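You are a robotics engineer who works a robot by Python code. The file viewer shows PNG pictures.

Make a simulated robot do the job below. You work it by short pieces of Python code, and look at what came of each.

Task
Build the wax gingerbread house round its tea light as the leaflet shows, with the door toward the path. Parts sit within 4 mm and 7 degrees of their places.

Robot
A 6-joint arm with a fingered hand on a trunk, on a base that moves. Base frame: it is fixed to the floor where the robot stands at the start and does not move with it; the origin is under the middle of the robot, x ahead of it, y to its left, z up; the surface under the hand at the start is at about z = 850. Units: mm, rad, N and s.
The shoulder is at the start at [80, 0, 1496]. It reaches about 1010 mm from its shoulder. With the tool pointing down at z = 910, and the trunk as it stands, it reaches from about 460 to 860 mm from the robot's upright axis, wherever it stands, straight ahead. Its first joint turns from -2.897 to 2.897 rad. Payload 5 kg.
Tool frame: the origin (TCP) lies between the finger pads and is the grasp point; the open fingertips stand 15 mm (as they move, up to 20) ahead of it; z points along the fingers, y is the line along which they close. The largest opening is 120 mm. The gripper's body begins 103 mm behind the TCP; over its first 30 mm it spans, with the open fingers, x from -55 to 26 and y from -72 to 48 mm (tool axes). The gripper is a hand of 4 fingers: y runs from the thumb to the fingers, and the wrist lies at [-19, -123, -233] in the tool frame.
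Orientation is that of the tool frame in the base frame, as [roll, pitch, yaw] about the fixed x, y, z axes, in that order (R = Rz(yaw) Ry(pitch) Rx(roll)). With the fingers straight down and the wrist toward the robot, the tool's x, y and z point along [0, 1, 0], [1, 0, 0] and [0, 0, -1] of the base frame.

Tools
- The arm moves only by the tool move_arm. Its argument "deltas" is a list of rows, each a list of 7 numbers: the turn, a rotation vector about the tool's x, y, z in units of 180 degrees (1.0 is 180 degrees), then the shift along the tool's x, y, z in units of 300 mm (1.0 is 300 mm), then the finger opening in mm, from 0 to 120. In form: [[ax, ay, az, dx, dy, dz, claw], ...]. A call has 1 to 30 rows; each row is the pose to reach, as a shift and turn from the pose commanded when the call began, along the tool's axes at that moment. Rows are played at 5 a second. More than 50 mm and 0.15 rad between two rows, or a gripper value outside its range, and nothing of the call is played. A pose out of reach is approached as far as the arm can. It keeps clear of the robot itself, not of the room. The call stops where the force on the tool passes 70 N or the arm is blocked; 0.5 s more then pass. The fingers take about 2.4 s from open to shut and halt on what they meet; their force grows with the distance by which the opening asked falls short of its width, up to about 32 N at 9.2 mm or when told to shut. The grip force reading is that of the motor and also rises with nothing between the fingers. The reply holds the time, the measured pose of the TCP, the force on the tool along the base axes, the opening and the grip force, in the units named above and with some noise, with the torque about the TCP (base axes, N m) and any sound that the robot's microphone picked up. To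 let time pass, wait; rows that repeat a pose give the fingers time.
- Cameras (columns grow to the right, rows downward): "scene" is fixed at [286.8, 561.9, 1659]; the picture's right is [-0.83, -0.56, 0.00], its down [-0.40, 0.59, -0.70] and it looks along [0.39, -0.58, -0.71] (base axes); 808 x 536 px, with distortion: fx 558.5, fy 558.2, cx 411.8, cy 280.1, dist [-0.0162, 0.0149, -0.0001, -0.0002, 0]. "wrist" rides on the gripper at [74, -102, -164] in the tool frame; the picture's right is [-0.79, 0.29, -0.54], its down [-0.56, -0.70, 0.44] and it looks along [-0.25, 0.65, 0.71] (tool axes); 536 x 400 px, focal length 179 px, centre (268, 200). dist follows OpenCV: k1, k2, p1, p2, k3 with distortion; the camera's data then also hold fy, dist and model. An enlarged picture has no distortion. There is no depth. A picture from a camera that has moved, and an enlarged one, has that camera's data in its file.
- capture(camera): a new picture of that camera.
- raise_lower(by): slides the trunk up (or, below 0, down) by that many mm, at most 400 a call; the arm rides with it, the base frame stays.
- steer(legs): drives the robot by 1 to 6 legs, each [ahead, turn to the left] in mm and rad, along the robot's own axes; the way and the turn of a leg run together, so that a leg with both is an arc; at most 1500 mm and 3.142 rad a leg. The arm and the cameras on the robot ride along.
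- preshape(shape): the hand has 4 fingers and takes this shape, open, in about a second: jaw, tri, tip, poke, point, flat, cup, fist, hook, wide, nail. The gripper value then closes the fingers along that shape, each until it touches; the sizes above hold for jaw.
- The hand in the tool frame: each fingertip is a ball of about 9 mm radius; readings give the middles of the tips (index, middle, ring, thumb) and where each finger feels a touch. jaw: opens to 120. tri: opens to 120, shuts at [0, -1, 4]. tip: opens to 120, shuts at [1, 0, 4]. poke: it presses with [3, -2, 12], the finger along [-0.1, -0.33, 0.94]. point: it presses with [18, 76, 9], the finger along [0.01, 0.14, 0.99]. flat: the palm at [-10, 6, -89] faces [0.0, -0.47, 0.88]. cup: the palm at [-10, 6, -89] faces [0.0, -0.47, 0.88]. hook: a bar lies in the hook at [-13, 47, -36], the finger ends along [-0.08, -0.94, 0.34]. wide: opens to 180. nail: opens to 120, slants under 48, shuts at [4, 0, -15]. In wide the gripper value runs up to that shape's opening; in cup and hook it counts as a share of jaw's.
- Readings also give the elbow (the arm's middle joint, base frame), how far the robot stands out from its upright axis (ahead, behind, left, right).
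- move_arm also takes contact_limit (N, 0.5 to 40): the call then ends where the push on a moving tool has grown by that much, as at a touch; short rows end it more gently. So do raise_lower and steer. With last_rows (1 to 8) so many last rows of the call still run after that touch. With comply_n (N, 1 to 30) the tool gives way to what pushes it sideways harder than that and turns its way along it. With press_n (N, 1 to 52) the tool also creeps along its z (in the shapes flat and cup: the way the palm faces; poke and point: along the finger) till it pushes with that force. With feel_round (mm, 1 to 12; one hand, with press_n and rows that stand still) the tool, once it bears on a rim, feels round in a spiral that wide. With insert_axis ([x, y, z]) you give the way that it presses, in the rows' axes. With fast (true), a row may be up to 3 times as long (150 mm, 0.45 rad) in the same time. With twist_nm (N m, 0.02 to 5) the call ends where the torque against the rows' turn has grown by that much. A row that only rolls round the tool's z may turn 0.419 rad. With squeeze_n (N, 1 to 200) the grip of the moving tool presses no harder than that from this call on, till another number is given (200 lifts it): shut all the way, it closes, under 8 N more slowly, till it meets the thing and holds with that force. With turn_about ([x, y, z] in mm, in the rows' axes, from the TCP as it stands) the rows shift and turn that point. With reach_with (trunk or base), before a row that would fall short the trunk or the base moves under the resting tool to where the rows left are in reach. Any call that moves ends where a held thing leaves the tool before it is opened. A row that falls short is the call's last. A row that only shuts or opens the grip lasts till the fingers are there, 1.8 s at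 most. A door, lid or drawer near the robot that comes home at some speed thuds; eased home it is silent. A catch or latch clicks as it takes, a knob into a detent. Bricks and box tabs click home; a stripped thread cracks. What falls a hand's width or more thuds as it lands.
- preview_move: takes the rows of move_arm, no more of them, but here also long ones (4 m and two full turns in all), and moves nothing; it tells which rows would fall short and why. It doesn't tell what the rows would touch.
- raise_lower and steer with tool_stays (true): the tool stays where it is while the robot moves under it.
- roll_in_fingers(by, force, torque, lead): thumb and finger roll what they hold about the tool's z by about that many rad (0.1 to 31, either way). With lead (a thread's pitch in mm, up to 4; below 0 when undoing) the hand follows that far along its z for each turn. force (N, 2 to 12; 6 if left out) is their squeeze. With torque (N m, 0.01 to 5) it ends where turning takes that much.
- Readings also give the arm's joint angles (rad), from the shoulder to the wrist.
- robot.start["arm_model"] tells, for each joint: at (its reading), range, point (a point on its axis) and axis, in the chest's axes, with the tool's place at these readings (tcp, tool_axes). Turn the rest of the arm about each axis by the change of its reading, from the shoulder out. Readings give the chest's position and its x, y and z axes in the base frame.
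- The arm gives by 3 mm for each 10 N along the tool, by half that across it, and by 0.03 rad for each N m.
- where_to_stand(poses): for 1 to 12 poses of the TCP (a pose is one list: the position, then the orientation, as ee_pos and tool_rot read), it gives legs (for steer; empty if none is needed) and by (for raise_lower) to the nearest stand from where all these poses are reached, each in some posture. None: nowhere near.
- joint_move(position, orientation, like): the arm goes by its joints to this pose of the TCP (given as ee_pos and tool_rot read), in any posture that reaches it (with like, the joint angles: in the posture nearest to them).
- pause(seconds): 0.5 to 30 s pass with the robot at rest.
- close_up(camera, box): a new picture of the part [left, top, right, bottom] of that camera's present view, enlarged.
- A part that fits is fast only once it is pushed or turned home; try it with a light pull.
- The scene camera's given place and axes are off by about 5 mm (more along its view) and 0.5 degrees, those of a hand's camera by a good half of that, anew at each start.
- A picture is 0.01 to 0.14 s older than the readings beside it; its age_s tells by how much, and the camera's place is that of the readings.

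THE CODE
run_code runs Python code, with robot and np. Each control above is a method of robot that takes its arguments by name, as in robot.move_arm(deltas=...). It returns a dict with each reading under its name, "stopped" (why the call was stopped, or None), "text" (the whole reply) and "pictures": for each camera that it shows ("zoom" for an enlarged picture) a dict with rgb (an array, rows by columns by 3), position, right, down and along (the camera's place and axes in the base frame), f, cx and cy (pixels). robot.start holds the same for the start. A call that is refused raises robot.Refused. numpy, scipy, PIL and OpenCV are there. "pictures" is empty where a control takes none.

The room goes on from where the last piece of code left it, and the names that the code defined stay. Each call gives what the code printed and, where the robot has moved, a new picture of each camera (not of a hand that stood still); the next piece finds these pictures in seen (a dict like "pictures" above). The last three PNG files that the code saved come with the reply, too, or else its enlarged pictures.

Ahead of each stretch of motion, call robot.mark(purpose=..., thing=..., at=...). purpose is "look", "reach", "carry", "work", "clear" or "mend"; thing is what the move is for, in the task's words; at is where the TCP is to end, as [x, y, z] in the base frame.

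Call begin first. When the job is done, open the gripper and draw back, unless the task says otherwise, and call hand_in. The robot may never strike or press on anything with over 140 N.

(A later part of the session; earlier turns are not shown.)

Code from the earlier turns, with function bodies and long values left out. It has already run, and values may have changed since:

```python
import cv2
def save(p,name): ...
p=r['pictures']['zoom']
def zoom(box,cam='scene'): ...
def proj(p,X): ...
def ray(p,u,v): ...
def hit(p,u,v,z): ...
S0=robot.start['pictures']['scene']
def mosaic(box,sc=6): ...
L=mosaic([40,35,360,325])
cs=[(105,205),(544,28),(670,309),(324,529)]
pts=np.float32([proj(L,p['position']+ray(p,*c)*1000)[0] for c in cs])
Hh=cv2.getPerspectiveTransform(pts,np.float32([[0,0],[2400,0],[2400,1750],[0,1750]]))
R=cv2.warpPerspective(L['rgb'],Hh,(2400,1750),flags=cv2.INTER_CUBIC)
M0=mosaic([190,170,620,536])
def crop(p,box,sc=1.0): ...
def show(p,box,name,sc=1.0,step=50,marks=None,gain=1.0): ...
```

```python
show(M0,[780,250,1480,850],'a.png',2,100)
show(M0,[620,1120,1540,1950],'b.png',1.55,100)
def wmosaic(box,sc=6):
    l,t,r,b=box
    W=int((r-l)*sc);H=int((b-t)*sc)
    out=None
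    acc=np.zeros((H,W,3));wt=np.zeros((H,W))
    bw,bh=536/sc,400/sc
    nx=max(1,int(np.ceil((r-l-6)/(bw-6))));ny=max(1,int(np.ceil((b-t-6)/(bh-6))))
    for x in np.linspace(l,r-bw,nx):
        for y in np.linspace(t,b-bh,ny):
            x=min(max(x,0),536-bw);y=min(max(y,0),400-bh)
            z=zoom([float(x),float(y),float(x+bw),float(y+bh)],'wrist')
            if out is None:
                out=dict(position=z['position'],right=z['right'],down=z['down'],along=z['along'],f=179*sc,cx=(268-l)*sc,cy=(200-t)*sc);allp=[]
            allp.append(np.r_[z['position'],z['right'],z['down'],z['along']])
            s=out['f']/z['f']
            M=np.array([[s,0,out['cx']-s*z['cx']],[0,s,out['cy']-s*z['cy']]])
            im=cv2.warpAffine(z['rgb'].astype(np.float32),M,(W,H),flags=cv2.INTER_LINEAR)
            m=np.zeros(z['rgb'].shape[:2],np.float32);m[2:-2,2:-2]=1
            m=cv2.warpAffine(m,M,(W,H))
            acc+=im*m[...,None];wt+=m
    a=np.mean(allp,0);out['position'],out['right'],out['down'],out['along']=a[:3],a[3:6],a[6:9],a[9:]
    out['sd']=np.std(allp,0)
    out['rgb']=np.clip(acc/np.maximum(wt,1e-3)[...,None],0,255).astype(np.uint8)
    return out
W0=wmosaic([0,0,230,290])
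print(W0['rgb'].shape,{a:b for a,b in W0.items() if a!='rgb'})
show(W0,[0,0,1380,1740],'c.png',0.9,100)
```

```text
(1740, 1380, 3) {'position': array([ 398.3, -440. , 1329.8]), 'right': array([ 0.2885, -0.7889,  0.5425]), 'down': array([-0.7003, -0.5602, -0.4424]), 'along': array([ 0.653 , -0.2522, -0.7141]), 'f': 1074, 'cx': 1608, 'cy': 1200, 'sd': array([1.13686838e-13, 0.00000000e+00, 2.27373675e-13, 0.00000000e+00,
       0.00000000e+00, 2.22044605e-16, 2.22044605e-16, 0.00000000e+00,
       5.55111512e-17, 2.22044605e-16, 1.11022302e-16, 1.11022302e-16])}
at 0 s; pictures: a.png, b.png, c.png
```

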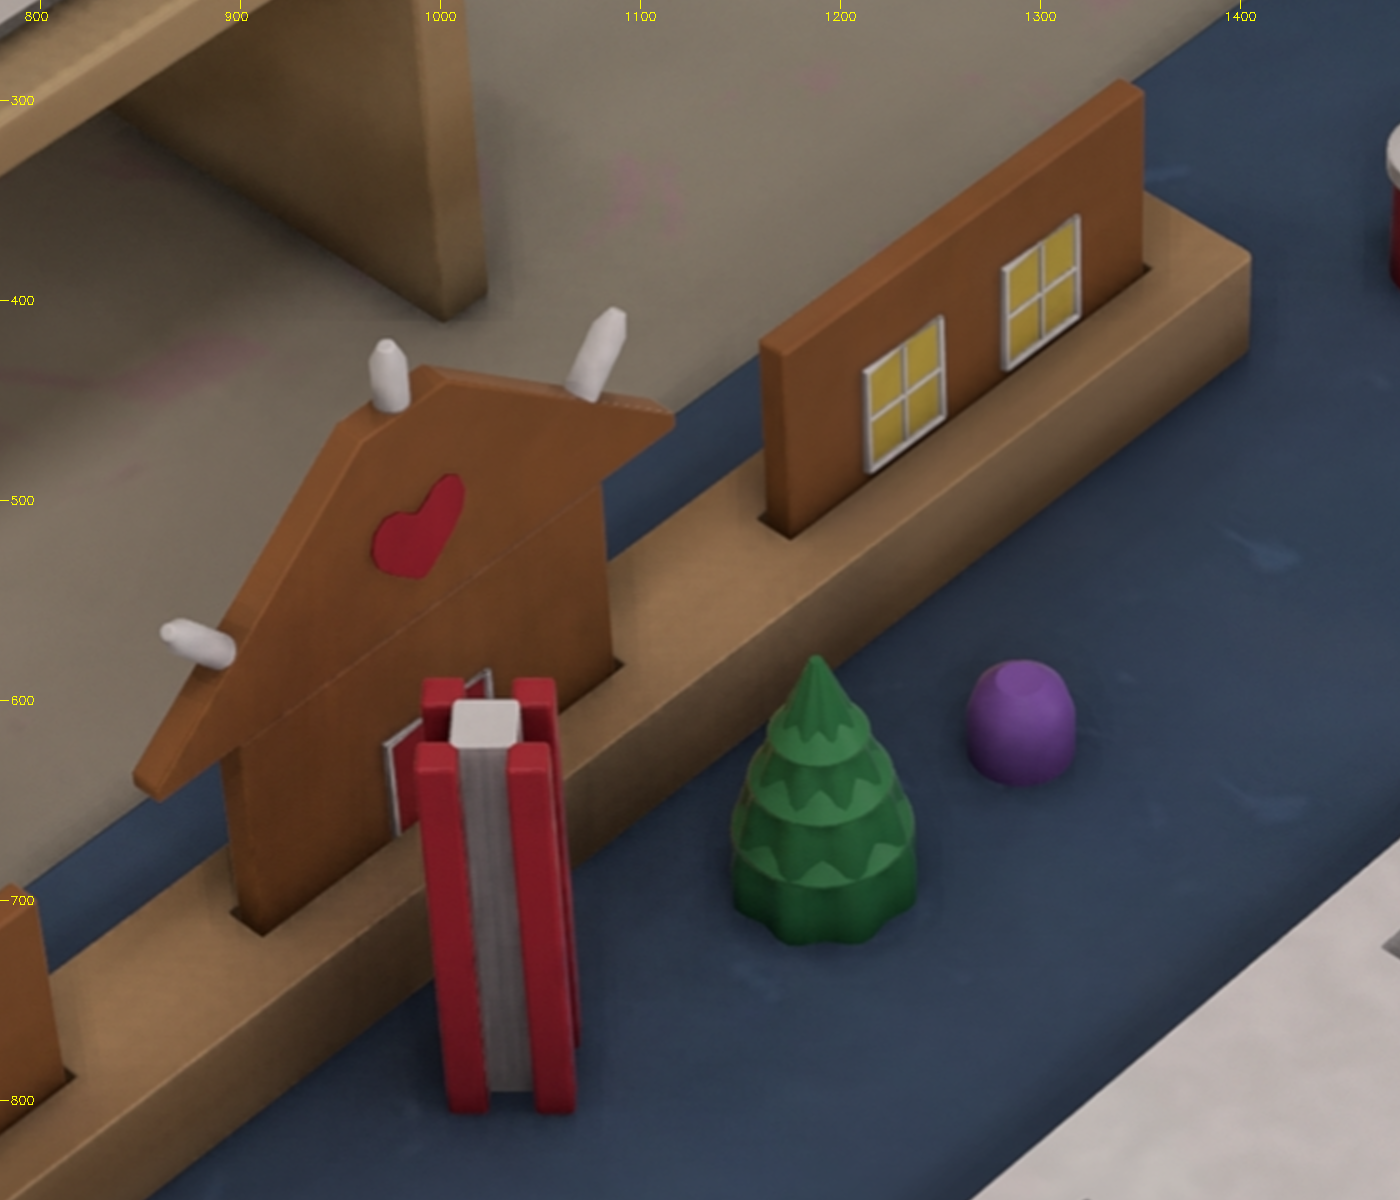

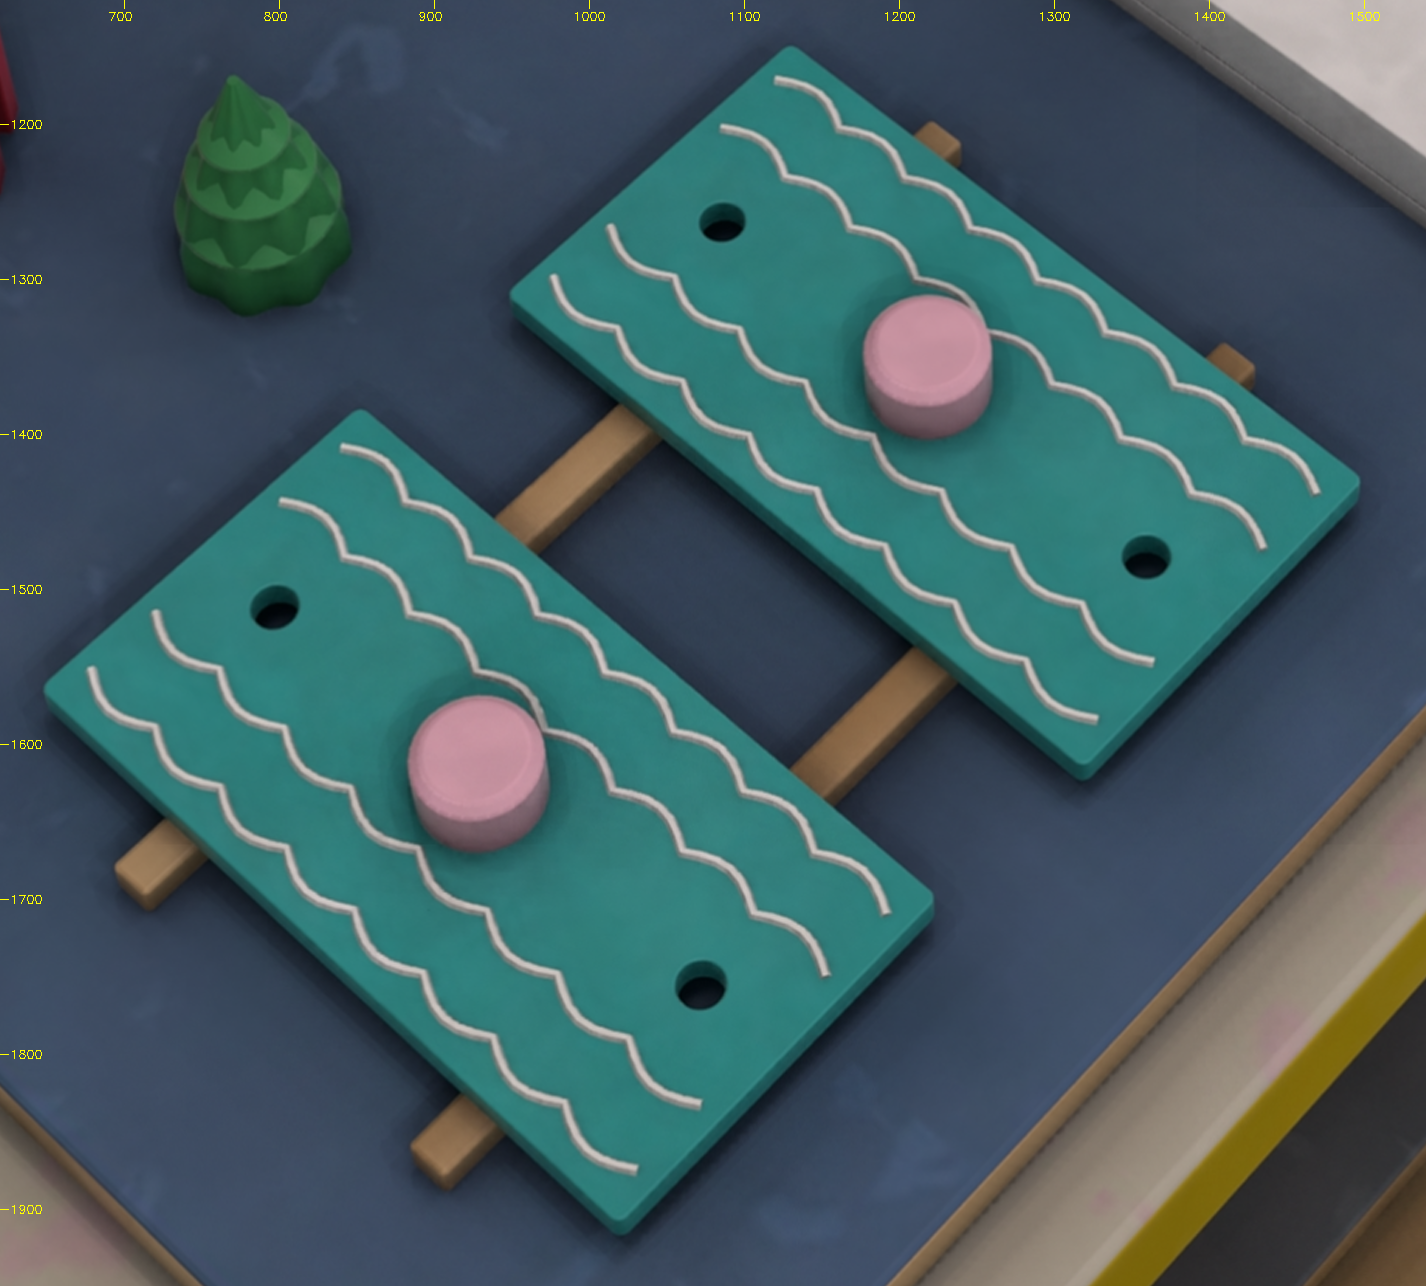

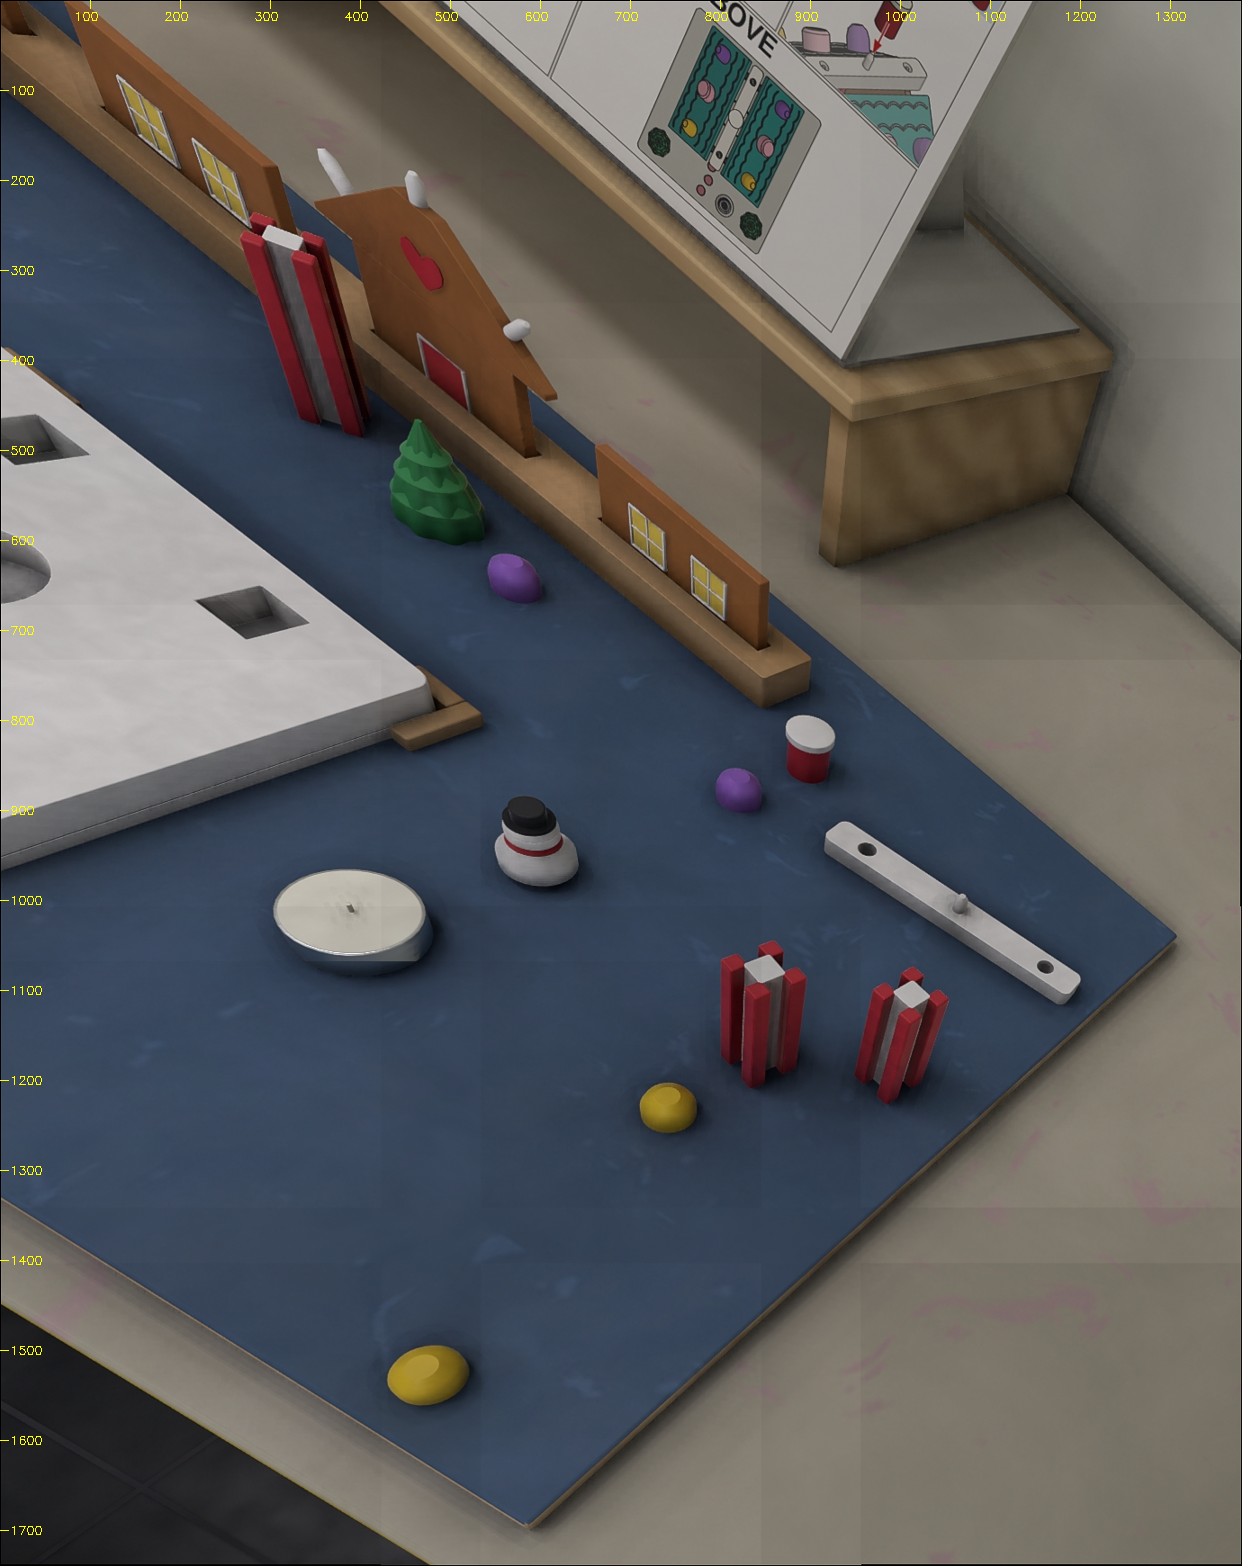

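```python
def D(box,sc): return lambda x,y:(box[0]+x/sc,box[1]+y/sc)
A=D([1100,580],1.5);B=D([1400,50],1.35);C=D([100,780],1.8);E=D([780,250],2);F=D([620,1120],1.55);Wd=D([0,0],0.9)
def tri(obs):
    Am=np.zeros((3,3));b=np.zeros(3)
    for p,(u,v) in obs:
        d=ray(p,u,v);P=np.eye(3)-np.outer(d,d);Am+=P;b+=P@p['position']
    X=np.linalg.solve(Am,b)
    res=[np.linalg.norm(np.cross(X-p['position'],ray(p,*uv))) for p,uv in obs]
    return X,res
np.set_printoptions(precision=2,suppress=True,linewidth=150)
cor={'sBR_a':(A(620,162),Wd(309,622)),'sBR_b':(A(695,209),Wd(246,639)),'sBR_c':(A(632,264),Wd(195,601)),'sBR_d':(A(556,215),Wd(260,586)),
'sBL_a':(A(335,404),Wd(90,454)),'sBL_b':(A(412,457),Wd(23,465)),'sBL_d':(A(265,463),Wd(37,414)),
'mat1':(B(343,24),Wd(1177,936)),'mat2':((1465/.58,296/.58),Wd(528,1525)),
'rh1':(B(335,351),Wd(867,849)),'rh2':(B(519,158),Wd(1045,967)),'p1':(B(833,246),Wd(764,968)),'p2':(B(823,124),Wd(911,995)),
'wick':(A(1214,59),Wd(349,906)),'hat':(B(504,578),Wd(526,809)),'chim':(B(138,371),Wd(810,731)),'p3':(E(486,723),Wd(284,237)),
'tree1':(E(816,658),Wd(417,421)),'y1':(B(913,508),Wd(668,1095)),'y2':(B(1357,655),Wd(423,1367)),'pu1':(B(245,474),Wd(738,776)),'pu2':(E(1019,678),Wd(509,561)),
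'pegtop':(E(387,344),Wd(411,174)),'wallc':(E(1143,93),Wd(762,586)),'rack':(E(1250,257),Wd(765,679))}
for k,(a,b) in cor.items():
    X,res=tri([(M0,a),(W0,b)]);print(k,X,np.array(res))
```

```text
sBR_a [649.14 -78.84 893.13] [3.88 3.88]
sBR_b [628.92 -76.39 892.85] [3.99 3.99]
sBR_c [631.65 -56.03 892.36] [4.08 4.08]
sBR_d [651.87 -58.56 892.59] [4.26 4.26]
sBL_a [661.13  10.19 892.01] [3.99 3.99]
sBL_b [641.7   12.22 891.26] [3.21 3.21]
sBL_d [663.91  30.74 891.61] [4.15 4.15]
mat1 [ 790.22 -410.97  875.15] [5.6 5.6]
mat2 [ 418.27 -363.45  874.05] [2.1 2.1]
rh1 [ 711.49 -270.62  886.05] [4.71 4.71]
rh2 [ 710.39 -369.5   887.72] [4.99 4.99]
p1 [ 593.98 -305.8   951.88] [3.71 3.71]
p2 [ 617.69 -348.94  952.15] [4.22 4.22]
wick [ 560.2  -178.55  892.08] [3.74 3.74]
hat [ 619.54 -191.58  912.62] [4.26 4.26]
chim [ 740.84 -218.07  901.29] [4.96 4.96]
p3 [760.85  24.04 948.16] [4.44 4.44]
tree1 [744.44 -37.08 920.99] [5.06 5.06]
y1 [ 557.35 -297.22  890.  ] [3.34 3.34]
y2 [ 444.06 -310.39  889.73] [2.57 2.57]
pu1 [ 703.57 -211.44  889.43] [4.85 4.85]
pu2 [734.87 -79.19 887.71] [5.22 5.22]
pegtop [795.45  -0.93 987.06] [5.41 5.41]
wallc [ 771.54 -168.72  933.17] [4.95 4.95]
rack [ 757.91 -182.39  893.72] [4.98 4.98]
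at 0 s; pictures: none, as the robot has not moved
```

```python
from scipy.spatial.transform import Rotation as Rot
from scipy.optimize import least_squares
def Rm(rpy): return Rot.from_euler('xyz',rpy).as_matrix()
def rv(v): return Rot.from_rotvec(v).as_matrix()
def camR(p):
    Rr=np.c_[p['right'],p['down'],p['along']];U,_,Vt=np.linalg.svd(Rr);return U@Vt
def corr(p,c):
    q=dict(p);R0=camR(p);R1=R0@rv(c[3:6]);q['position']=p['position']+R0@c[:3]
    q['right'],q['down'],q['along']=R1.T;return q
views={'M0':M0,'W0':W0}; kind={'M0':'s','W0':'w'}
OBS=[]
for k,(a,b) in cor.items(): OBS+= [(k,'M0',a),(k,'W0',b)]
for k,a in {'sBL_c':A(343,516),'sFR_a':A(1003,402),'sFR_b':A(1085,455),'sFR_c':A(1024,514),'sFR_d':A(940,461),'sFL_a':A(724,668),'sFL_b':A(807,726),'sFL_c':A(740,791),'sFL_d':A(655,732)}.items(): OBS.append((k,'M0',a))
def BA(verbose=True):
    names=sorted({o[0] for o in OBS}); vs=[v for v in views if kind[v]=='w' and any(o[1]==v for o in OBS)]
    X0=[]
    for n in names:
        ob=[(views[v],uv) for k,v,uv in OBS if k==n]
        X0.append(tri(ob)[0] if len(ob)>1 else hit(ob[0][0],*ob[0][1],892))
    X0=np.array(X0);idx={n:i for i,n in enumerate(names)}
    top=[idx[n] for n in names if n[0]=='s' and n[1].isupper() or n.startswith('dot')]
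    def unpack(x): return x[:6],x[6:12],x[12],x[13:13+6*len(vs)].reshape(-1,6),x[13+6*len(vs):].reshape(-1,3)
    def cams(cs,cw,dv): return {v:(corr(views[v],cs) if kind[v]=='s' else corr(views[v],cw+(dv[vs.index(v)] if v in vs else 0))) for v in views}
    byv={}
    for k,v,uv in OBS: byv.setdefault(v,[]).append((idx[k],*uv))
    byv={v:np.array(a) for v,a in byv.items()}
    def f(x):
        cs,cw,zt,dv,X=unpack(x);cm=cams(cs,cw,dv);r=[]
        for v,a in byv.items(): r.append((proj(cm[v],X[a[:,0].astype(int)])-a[:,1:]).ravel()/1.0)
        r+=[cs/[4,4,7,.007,.007,.007],cw/[2.5,2.5,4,.004,.004,.004],(dv/[.4,.4,.4,.001,.001,.001]).ravel(),(X[top,2]-zt)/0.1]
        return np.concatenate(r)
    s=least_squares(f,np.r_[np.zeros(12),892,np.zeros(6*len(vs)),X0.ravel()],loss='soft_l1',f_scale=2,x_scale='jac')
    cs,cw,zt,dv,X=unpack(s.x);cm=cams(cs,cw,dv)
    cov=np.linalg.inv(s.jac.T@s.jac);sd=np.sqrt(np.diag(cov))
    if verbose:
        print('cs',cs[:3],np.degrees(cs[3:]),'cw',cw[:3],np.degrees(cw[3:]),'zt',zt,'+-',sd[12]);print('sd cw',sd[6:9],np.degrees(sd[9:12]))
        print('dv',{v:np.r_[d[:3],d[3:]*1000].round(1).tolist() for v,d in zip(vs,dv)})
        for k,v,uv in OBS:
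            e=proj(cm[v],X[idx[k]])[0]-uv
            if np.abs(e).max()>2.5: print('  big',k,v,e)
    return cs,cw,zt,{n:X[i] for n,i in idx.items()},cm
cs,cw,zt,P,CM=BA()
for n,x in P.items(): print(n,x)
# kinematics
am=robot.start['arm_model'];q0=np.array(am['at']);PT=np.array(am['point']);AX=np.array(am['axis']);RG=np.array(am['range'])
T0p=np.array(am['tcp']);T0R=np.array(am['tool_axes']).T
def fk(q,full=False):
    Rr=np.eye(3);t=np.zeros(3);pts=[]
    for i in range(7):
        pts.append(Rr@PT[i]+t)
        if i==2: continue
        Ri=rv(AX[i]/np.linalg.norm(AX[i])*(q[i]-q0[i]));t=t+Rr@(PT[i]-Ri@PT[i]);Rr=Rr@Ri
    return (Rr@T0p+t,Rr@T0R,np.array(pts)) if full else (Rr@T0p+t,Rr@T0R)
chest=np.array([0,0,1496.])
def ik(p,Rr,qi):
    J=[0,1,3,4,5,6]
    def f(x):
        q=np.zeros(7);q[J]=x;a,b=fk(q);return np.r_[a+chest-p,300*Rot.from_matrix(b@Rr.T).as_rotvec()]
    s=least_squares(f,np.clip(np.array(qi)[J],RG[J,0]+1e-4,RG[J,1]-1e-4),bounds=(RG[J,0],RG[J,1]))
    q=np.zeros(7);q[J]=s.x;return q,np.linalg.norm(s.fun)
```

```text
cs [-0.82  1.35  3.44] [-0.42  0.15 -0.11] cw [ 0.49 -0.01 -1.46] [ 0.12 -0.1   0.09] zt 889.5804059919413 +- 4.676902512272689
sd cw [2.42 2.38 3.7 ] [0.19 0.19 0.16]
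dv {'W0': [0.0, -0.0, -0.0, 0.1, -0.1, 0.1]}
  big sBL_b M0 [-1.   -3.68]
chim [ 739.46 -213.9   896.64]
hat [ 618.05 -186.86  908.06]
mat1 [ 789.73 -408.3   868.46]
mat2 [ 416.13 -360.67  865.95]
p1 [ 593.16 -302.13  945.78]
p2 [ 617.17 -345.84  945.56]
p3 [758.28  28.67 946.11]
pegtop [793.04   3.47 984.97]
pu1 [ 702.2  -207.12  884.71]
pu2 [732.86 -74.38 884.61]
rack [ 756.3  -178.06  889.46]
rh1 [ 710.38 -266.75  880.58]
rh2 [ 709.87 -366.57  881.03]
sBL_a [658.74  15.37 889.6 ]
sBL_b [639.29  17.03 889.55]
sBL_c [641.04  38.35 889.58]
sBL_d [661.42  35.89 889.58]
sBR_a [647.14 -73.76 889.6 ]
sBR_b [626.88 -71.21 889.59]
sBR_c [629.5  -50.84 889.56]
sBR_d [649.76 -53.42 889.58]
sFL_a [559.6   28.27 889.58]
sFL_b [539.41  31.24 889.58]
sFL_c [542.06  51.44 889.58]
sFL_d [562.49  48.72 889.58]
sFR_a [548.14 -60.95 889.58]
sFR_b [527.88 -57.95 889.58]
sFR_c [530.57 -37.74 889.58]
sFR_d [550.96 -40.29 889.58]
tree1 [742.23 -32.31 918.4 ]
wallc [ 769.87 -164.45  929.24]
wick [ 558.42 -173.58  887.48]
y1 [ 556.12 -293.45  883.49]
y2 [ 442.02 -306.66  882.77]
at 0 s; pictures: none, as the robot has not moved
```

```python
from scipy.spatial.transform import Slerp
ST={'p':np.array(robot.start['ee_pos']),'R':Rm(robot.start['tool_rot']),'g':120.,'q':np.array(robot.start['joint angles']),'last':robot.start}
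def Rdown(yaw_deg=0):
    # tool y (thumb -> fingers) points along heading yaw
    a=np.radians(yaw_deg);y=np.array([np.cos(a),np.sin(a),0]);z=np.array([0,0,-1.]);return np.c_[np.cross(y,z),y,z]
def rows_of(poses):
    p0,R0=ST['p'],ST['R'];out=[]
    for p,Rr,g in poses:
        out.append([*(Rot.from_matrix(R0.T@Rr).as_rotvec()/np.pi),*(R0.T@(p-p0)/300),float(g)])
    return [[float(v) for v in r] for r in out]
def path(wps,v=42.,w=0.125,blend=30.,vend=8.,acc=14.):
    # wps: list of (p,R,g); smooth blended path sampled into rows
    W=[(ST['p'],ST['R'],ST['g'])]+[(np.array(p,float),Rr,g) for p,Rr,g in wps]
    ps=[];qs=[];gs=[]
    for (p0,R0,g0),(p1,R1,g1) in zip(W[:-1],W[1:]):
        dr=Rot.from_matrix(R0.T@R1).as_rotvec();Ls=max(np.linalg.norm(p1-p0),np.linalg.norm(dr)*v/w,1.0);n=int(np.ceil(Ls))
        for t in np.arange(n)/n: ps.append(p0+(p1-p0)*t);qs.append(Rot.from_matrix(R0@rv(dr*t)).as_quat());gs.append(g0+(g1-g0)*t)
    ps.append(W[-1][0]);qs.append(Rot.from_matrix(W[-1][1]).as_quat());gs.append(W[-1][2])
    qs=np.array(qs)
    for i in range(1,len(qs)):
        if qs[i]@qs[i-1]<0: qs[i]*=-1
    Z=np.c_[np.array(ps),qs,gs];N=len(Z);Zs=Z.copy()
    for i in range(N):
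        h=int(min(blend,i,N-1-i));Zs[i]=Z[i-h:i+h+1].mean(0)
    Ltot=N-1;s=np.linspace(0,Ltot,2000)
    vel=np.minimum(v,np.minimum(np.sqrt(vend**2+2*acc*s),np.sqrt(vend**2*0.25+2*acc*0.7*(Ltot-s))))
    t=np.r_[0,np.cumsum(np.diff(s)/(0.5*(vel[1:]+vel[:-1])))];n=max(1,int(np.ceil(t[-1])))
    out=[]
    for si in np.interp(np.arange(1,n+1)*t[-1]/n,t,s):
        z=np.array([np.interp(si,np.arange(N),Zs[:,j]) for j in range(8)])
        out.append((z[:3],Rot.from_quat(z[3:7]).as_matrix(),float(np.clip(z[7],0,120))))
    return out
def check(poses,verbose=True):
    q=ST['q'].copy();worst=0;mq=0;mar=9
    for p,Rr,g in poses:
        q1,e=ik(p,Rr,q);worst=max(worst,e);mq=max(mq,np.abs(q1-q).max());q=q1
        J=[0,1,3,4,5,6];mar=min(mar,(q-RG[:,0])[J].min(),(RG[:,1]-q)[J].min())
    if verbose: print('rows',len(poses),'ikerr %.2f maxdq %.2f margin %.2f'%(worst,mq,mar),q)
    return worst,q
def rep(r):
    ST['last']=r;ST['q']=np.array(r['joint angles'])
    e=np.array(r['ee_pos'])-ST['p'];er=np.degrees(Rot.from_matrix(Rm(r['tool_rot'])@ST['R'].T).as_rotvec())
    print('t',r['time_s'],'pos',r['ee_pos'],'err',e.round(1),er.round(2),'F',r['force'],'T',r.get('wrist_torque'),'open',r['opening'],'gf',r['grasp_force'],'STOP '+str(r['stopped']) if r['stopped'] else '')
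    known=('time_s','ee_pos','tool_rot','force:','wrist_torque','opening','grasp_force','shape','fingertips','joint angles','elbow','trunk travel','robot x','stands out','chest ')
    for l in r['text'].split('\n'):
        if l.strip() and not l.startswith(known): print('   |',l)
def run(poses,**kw):
    r=None
    while poses:
        ch,poses=poses[:30],poses[30:]
        r=robot.move_arm(deltas=rows_of(ch),**kw)
        if r['stopped'] or 'press_n' in kw or 'comply_n' in kw:
            ST['p']=np.array(r['ee_pos']);ST['R']=Rm(r['tool_rot']);ST['g']=ch[-1][2];rep(r)
            if r['stopped']: return r
        else:
            ST['p'],ST['R'],ST['g']=ch[-1];rep(r)
    return r
def go(wps,kw={},**k):
    ps=path(wps,**k);w,_=check(ps,False)
    assert w<1,('ik',w)
    return run(ps,**kw)
robot.mark(purpose='reach',thing='tea light',at=[558,-174,884])
r=robot.preshape(shape='tri');print(r['text'])
for yaw in (-7,83,-97):
  for pt in ([558,-174,884],[595,-11,900],[758,28,935],[780,230,935],[617,-346,935],[442,-306,880],[520,240,895]):
    q,e=ik(np.array(pt,float),Rdown(yaw),ST['q']);print(yaw,pt,q,round(e,1))
z=zoom([580,0,808,150]);save(z,'a.png')
```

```text
time_s: 0.9
ee_pos: [499.7, -512.0, 1166.1]
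tool_rot: [3.141, -0.001, 1.572]
force: [-0.2, -0.7, 0.1]
wrist_torque: [0.03, 0.01, 0.0]
opening: 118.3
grasp_force: 0.0
shape: tri
fingertips: [[11.1, 68.9, 3.9], [-12.1, 68.9, 4.4], [-32.7, -8.6, -62.7], [0.8, -70.1, 2.0]]
joint angles: [1.061, 0.768, 0.0, 1.433, 0.571, -1.806, -0.812]
elbow: [233.6, -274.8, 1231.5]
trunk travel left (down, up): [-775.0, 65.0]
robot x, y, heading: [-0.6, -2.1, 0.0]
stands out: [591.0, 296.0, 338.0, 586.0]
chest position: [-1.1, -0.5, 1496.0]
chest axes: [[1.0, 0.0, 0.0], [0.0, 1.0, 0.0002], [0.0, -0.0002, 1.0]]
-7 [558, -174, 884] [ 0.47  0.04  0.    1.72  0.22 -1.15 -0.37] 0.0
-7 [595, -11, 900] [ 0.04  0.03  0.    1.78 -0.05 -1.17  0.09] 0.0
-7 [758, 28, 935] [-0.04  0.45  0.    1.29 -0.11 -1.11  0.18] 0.0
-7 [780, 230, 935] [-0.37  0.65  0.    0.95 -0.34 -1.04  0.58] 0.0
-7 [617, -346, 935] [ 0.7   0.42  0.    1.35  0.36 -1.23 -0.61] 0.0
-7 [442, -306, 880] [ 0.92  0.03  0.    1.72  0.46 -1.3  -0.82] 0.0
-7 [520, 240, 895] [-0.64  0.04  0.    1.76 -0.44 -1.32  0.77] 0.0
83 [558, -174, 884] [ 0.55  0.5   0.    1.07  0.6  -1.82 -1.92] 0.0
83 [595, -11, 900] [ 0.26  0.4   0.    1.27  0.65 -1.73 -1.61] 0.0
83 [758, 28, 935] [ 0.14  1.03  0.    0.21  0.67 -1.3  -1.79] 9.4
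83 [780, 230, 935] [-0.15  1.04  0.    0.21  0.69 -1.1  -1.56] 26.0
83 [617, -346, 935] [ 0.71  1.04  0.    0.21  0.52 -1.58 -2.24] 28.4
83 [442, -306, 880] [ 0.87  0.49  0.    1.07  0.5  -1.98 -2.21] 0.0
83 [520, 240, 895] [-0.25  0.2   0.    1.56  0.6  -1.5  -1.16] 0.0
-97 [558, -174, 884] [ 0.1   0.24  0.    1.46 -0.65 -1.69  1.5 ] 0.0
-97 [595, -11, 900] [-0.22  0.36  0.    1.33 -0.64 -1.87  1.77] 0.0
-97 [758, 28, 935] [-0.22  1.03  0.    0.21 -0.6  -1.48  2.04] 10.5
-97 [780, 230, 935] [-0.47  1.07  0.    0.21 -0.52 -1.5   2.23] 72.9
-97 [617, -346, 935] [ 0.39  0.52  0.    1.19 -0.62 -1.52  1.27] 0.0
-97 [442, -306, 880] [ 0.47  0.05  0.    1.69 -0.6  -1.51  1.19] 0.0
-97 [520, 240, 895] [-0.69  0.51  0.    1.05 -0.48 -2.01  2.27] 12.9
at 1 s; pictures: scene, wrist, a.png
```

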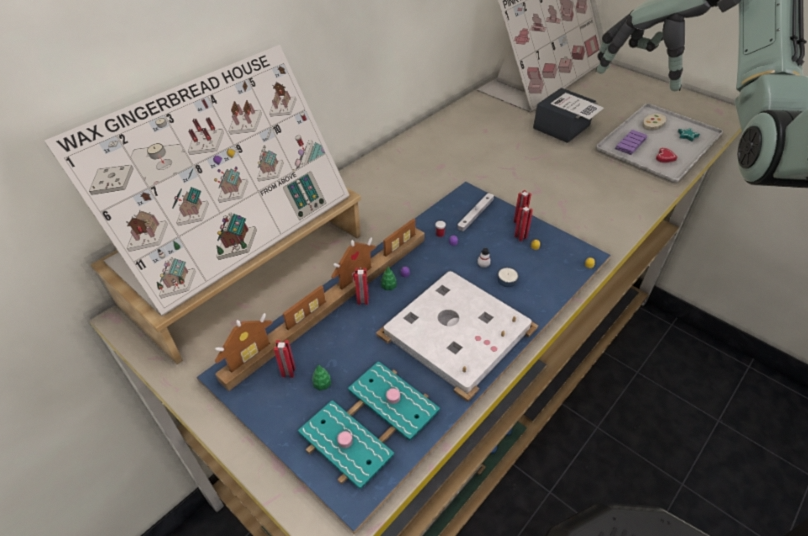

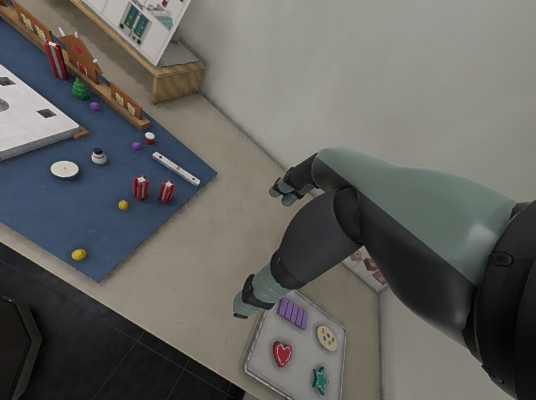

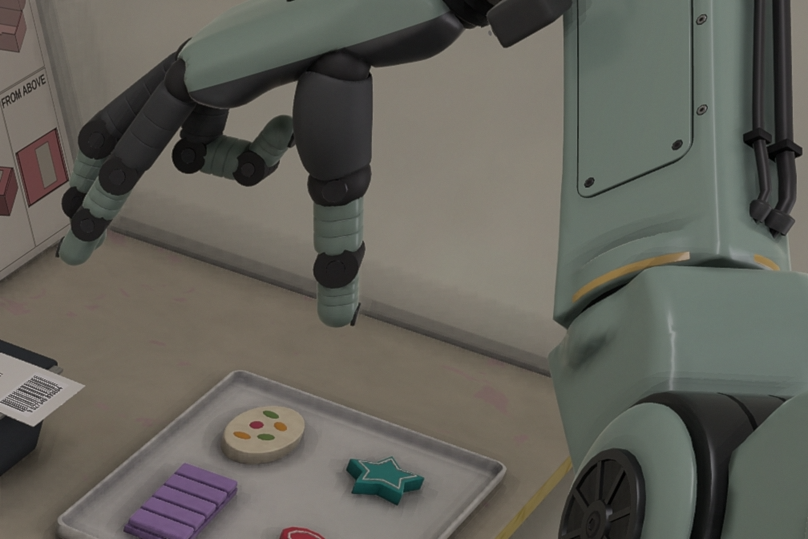

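```python
ST['p']=np.array([499.75,-512,1166.05])
ps=path([([548,-205,1010],Rdown(28),64),([558,-174,950],Rdown(35),58)],blend=50)
check(ps)
print(robot.preview_move(deltas=rows_of(ps))['text'])
r=run(ps)
print(r['fingertips'])
def camtool(p,r):
    Rr=Rm(r['tool_rot']);return Rr.T@(p['position']-r['ee_pos']),Rr.T@camR(p)
print(camtool(robot.start['pictures']['wrist'],robot.start))
W1=wmosaic([0,0,330,400]);print(camtool(W1,r));RD={'W0':robot.start,'W1':r}
show(W1,[0,0,1980,2400],'a.png',0.6,200)
```

```text
rows 13 ikerr 0.00 maxdq 0.07 margin 0.17 [ 0.59  0.24  0.    1.66  0.6  -1.62 -1.08]
every row is in reach
fingertips at the last pose, as now bent (base frame): [[607.0, -126.0, 946.0], [621.0, -144.0, 945.0], [570.0, -206.0, 1013.0], [501.0, -214.0, 948.0]]
t 4.0 pos [558.2, -172.9, 948.4] err [ 0.2  1.1 -1.6] [ 0.19  0.02 -0.32] F [0.3, 0.5, 0.3] T [0.06, 0.03, -0.01] open 56.4 gf 0.2 
   | joints allow a turn about the tool's z of: [2.618, -0.873]
[[11.0, 37.4, 5.2], [-11.9, 36.8, 3.6], [-33.0, -7.4, -64.6], [-0.2, -36.7, 4.5]]
(array([  72.29, -101.32, -163.79]), array([[-0.79, -0.56, -0.25],
       [ 0.29, -0.7 ,  0.65],
       [-0.54,  0.44,  0.71]]))
(array([  71.5 , -102.73, -163.25]), array([[-0.79, -0.56, -0.25],
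       [ 0.29, -0.7 ,  0.65],
       [-0.54,  0.44,  0.71]]))
at 4 s; pictures: scene, wrist, a.png
```

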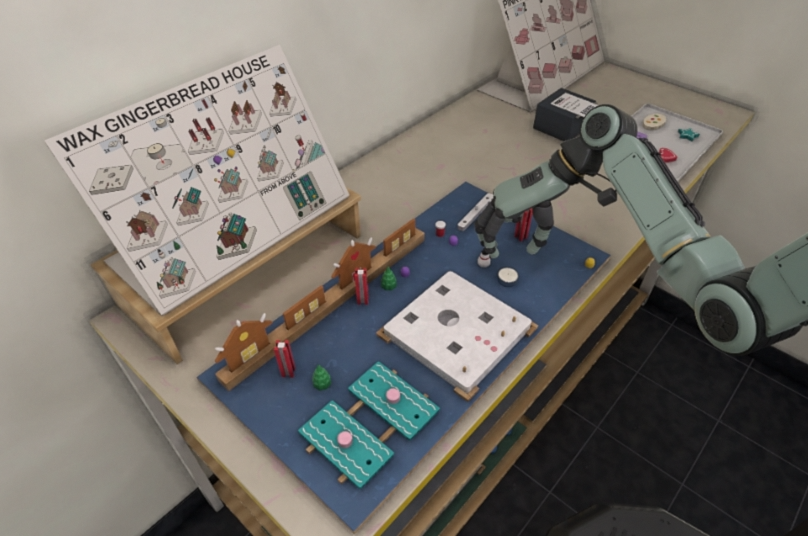

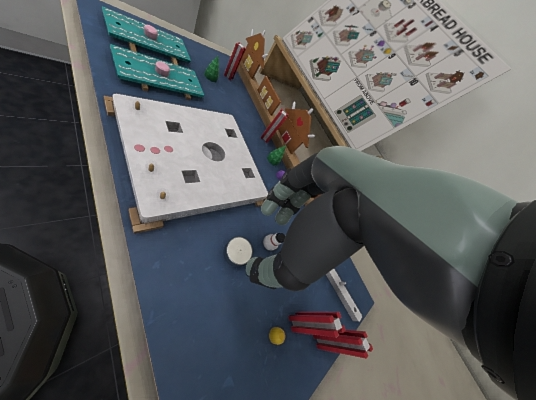

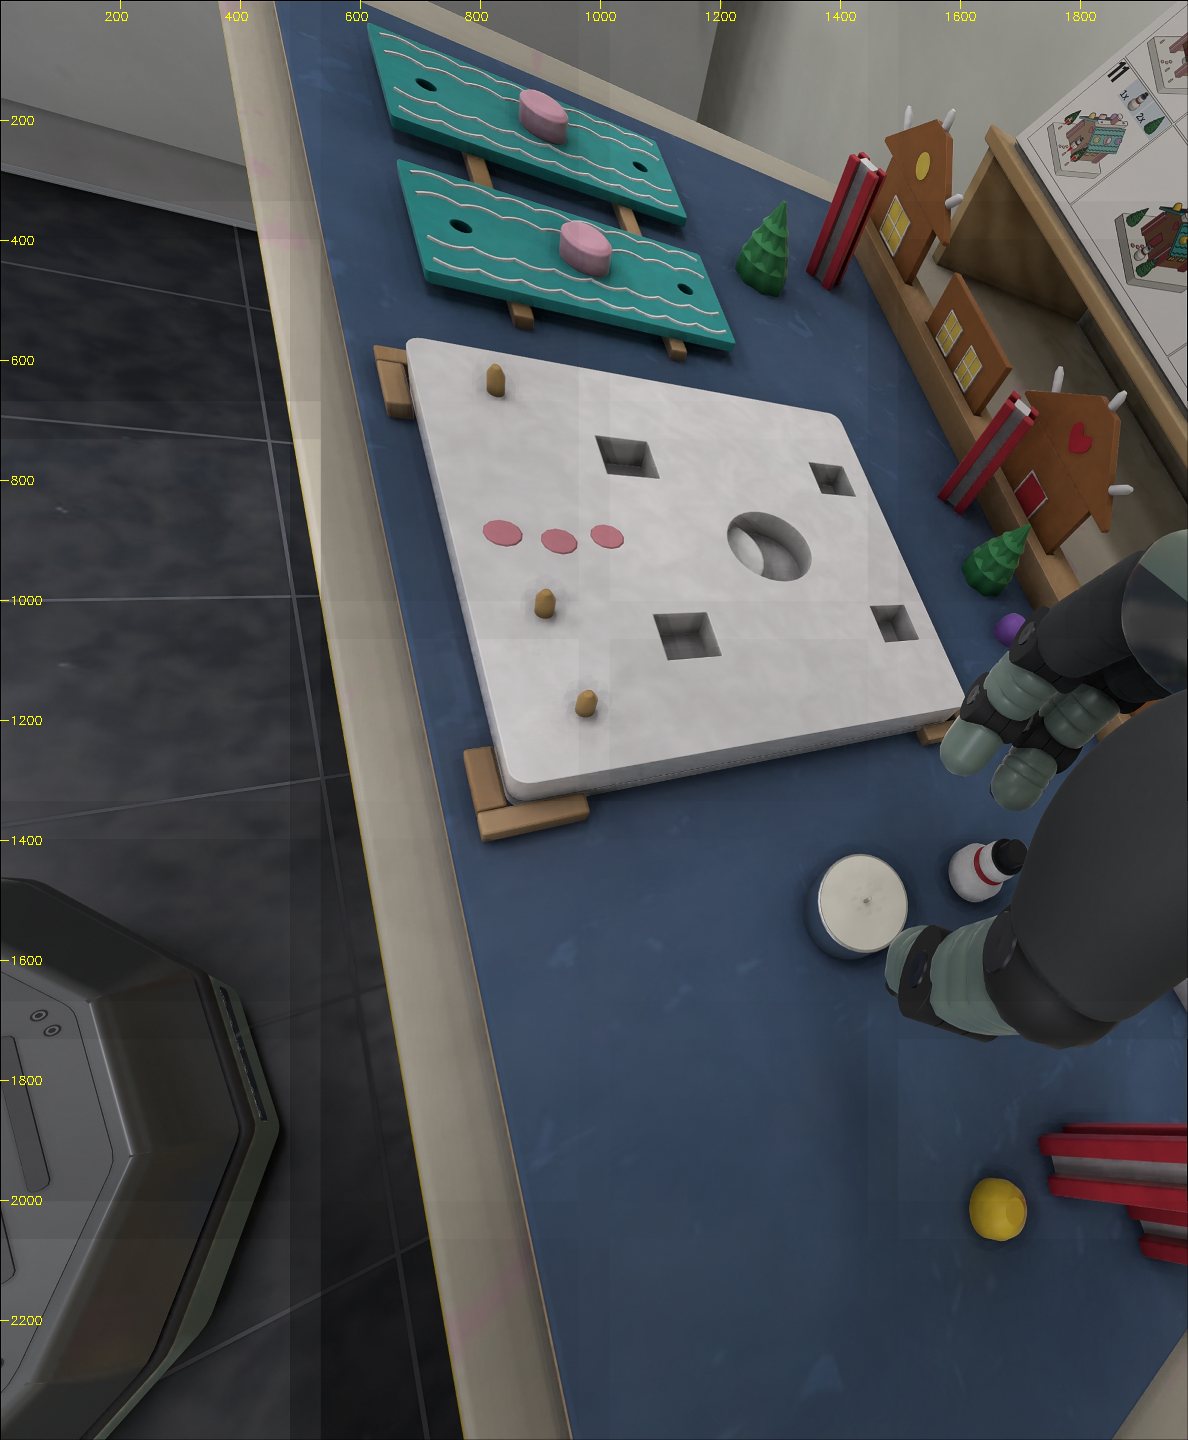

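```python
np.set_printoptions(precision=4)
for k in RD: print(camtool(views.get(k,W1),RD[k])[1].ravel(), RD[k]['robot x, y, heading'],RD[k]['chest position'],RD[k]['chest axes'],RD[k]['tool_rot'])
np.set_printoptions(precision=2)
r2=robot.capture(camera='wrist');print(r2['text'],r2['pictures']['wrist']['position'],W1['position'],seen['wrist']['position'],W1['sd'][:3])
G=D([0,0],0.6);views['W1']=W1;kind['W1']='w'
for k,a in {'sFL_d':(648,441),'sFL_c':(595,436),'sFL_b':(606,473),'sFL_a':(659,478),'sBL_d':(842,465),'sBL_c':(809,463),'sBL_b':(822,494),'sBL_a':(855,496),
 'sFR_d':(706,612),'sFR_c':(654,614),'sFR_b':(668,659),'sFR_a':(721,656),'sBR_d':(904,605),'sBR_c':(870,606),'sBR_b':(884,642),'sBR_a':(918,640),
 'dot1':(607,536.5),'dot2':(559,541.5),'dot3':(502.5,532.5),'wick':(867,901),'hat':(1013,854),'p3':(1022,408),'tree1':(1029,525),'pegtop':(1122,394),
 'h1b':(685,289),'h1f':(460.5,226.5),'h2b':(640,167),'h2f':(426,85),'p4':(870,164),'tree2':(784,203),'oc':(923,165)}.items(): OBS.append((k,'W1',G(*a)))
for k,a in {'dot1':A(943,644),'dot2':A(1023,682),'dot3':A(1086,739),'h1b':F(722,222),'h1f':F(1146,557),'h2b':F(275,607),'h2f':F(701,985),'p4':C(803,486),'tree2':C(1207,703),'oc':C(398,394)}.items(): OBS.append((k,'M0',a))
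cs,cw,zt,P,CM=BA()
for n,x in P.items(): print(n,x)
```

```text
[-0.7888 -0.5599 -0.2538  0.2879 -0.7012  0.6523 -0.5431  0.4414  0.7143] [-0.6, -2.1, 0.0] [-1.0, -0.5, 1496.0] [[1.0, 0.0, -0.0001], [0.0, 1.0, 0.0002], [0.0001, -0.0002, 1.0]] [3.141, -0.001, 1.572]
[-0.7897 -0.5593 -0.2521  0.2877 -0.7006  0.653  -0.5418  0.4431  0.7142] [-0.6, -2.1, 0.0] [-1.2, -0.4, 1496.0] [[1.0, 0.0, 0.0001], [0.0, 1.0, 0.0002], [-0.0001, -0.0002, 1.0]] [3.14, -0.003, 2.176]
taken [ 433.1 -173.1 1111.7] [ 433.1 -173.1 1111.7] [ 433.1 -173.1 1111.7] [0. 0. 0.]
cs [-2.19  1.11  2.02] [-0.6   0.18 -0.21] cw [ 0.61 -0.18 -0.24] [-0.08 -0.16 -0.05] zt 885.8107793060727 +- 3.169290454502904
sd cw [1.8  1.88 2.74] [0.13 0.11 0.12]
dv {'W0': [0.0, 0.1, 0.1, 0.0, -0.8, 0.9], 'W1': [0.0, -0.1, -0.1, -0.1, 0.6, -0.9]}
  big sBL_b M0 [-0.74 -2.68]
  big sBL_b W0 [-3.19  0.38]
  big pegtop M0 [0.48 2.85]
chim [ 740.12 -213.68  892.32]
dot1 [527.6    0.14 885.82]
dot2 [510.33  -0.68 885.8 ]
dot3 [493.84   4.63 885.82]
h1b [632.76 170.2  876.64]
h1f [533.4  182.98 876.4 ]
h2b [648.47 273.08 876.52]
h2f [549.21 285.95 876.39]
hat [ 617.98 -186.51  903.67]
mat1 [ 790.8  -408.92  863.45]
mat2 [ 415.38 -360.97  862.47]
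oc [822.54 253.22 944.53]
p1 [ 593.44 -302.19  942.17]
p2 [ 617.61 -346.08  941.78]
p3 [758.99  29.61 941.97]
p4 [762.79 230.5  942.04]
pegtop [793.97   4.48 980.41]
pu1 [ 702.66 -206.88  880.48]
pu2 [733.37 -73.72 880.37]
rack [ 756.99 -177.73  885.07]
rh1 [ 710.93 -266.72  876.21]
rh2 [ 710.55 -366.96  876.48]
sBL_a [658.92  16.32 885.82]
sBL_b [639.14  18.22 885.76]
sBL_c [641.46  38.96 885.79]
sBL_d [661.68  36.97 885.82]
sBR_a [647.25 -73.25 885.82]
sBR_b [626.94 -70.51 885.81]
sBR_c [629.74 -50.11 885.81]
sBR_d [650.07 -52.78 885.82]
sFL_a [559.57  29.05 885.82]
sFL_b [539.08  31.93 885.81]
sFL_c [541.96  51.89 885.77]
sFL_d [562.74  49.56 885.83]
sFR_a [548.12 -60.6  885.81]
sFR_b [528.   -57.54 885.82]
sFR_c [530.76 -37.36 885.82]
sFR_d [550.92 -39.83 885.81]
tree1 [742.86 -31.54 914.34]
tree2 [703.68 213.13 913.44]
wallc [ 770.69 -164.08  925.03]
wick [ 558.   -173.39  883.7 ]
y1 [ 556.04 -293.49  879.69]
y2 [ 441.43 -306.73  879.41]
at 4 s; pictures: none, as the robot has not moved
```

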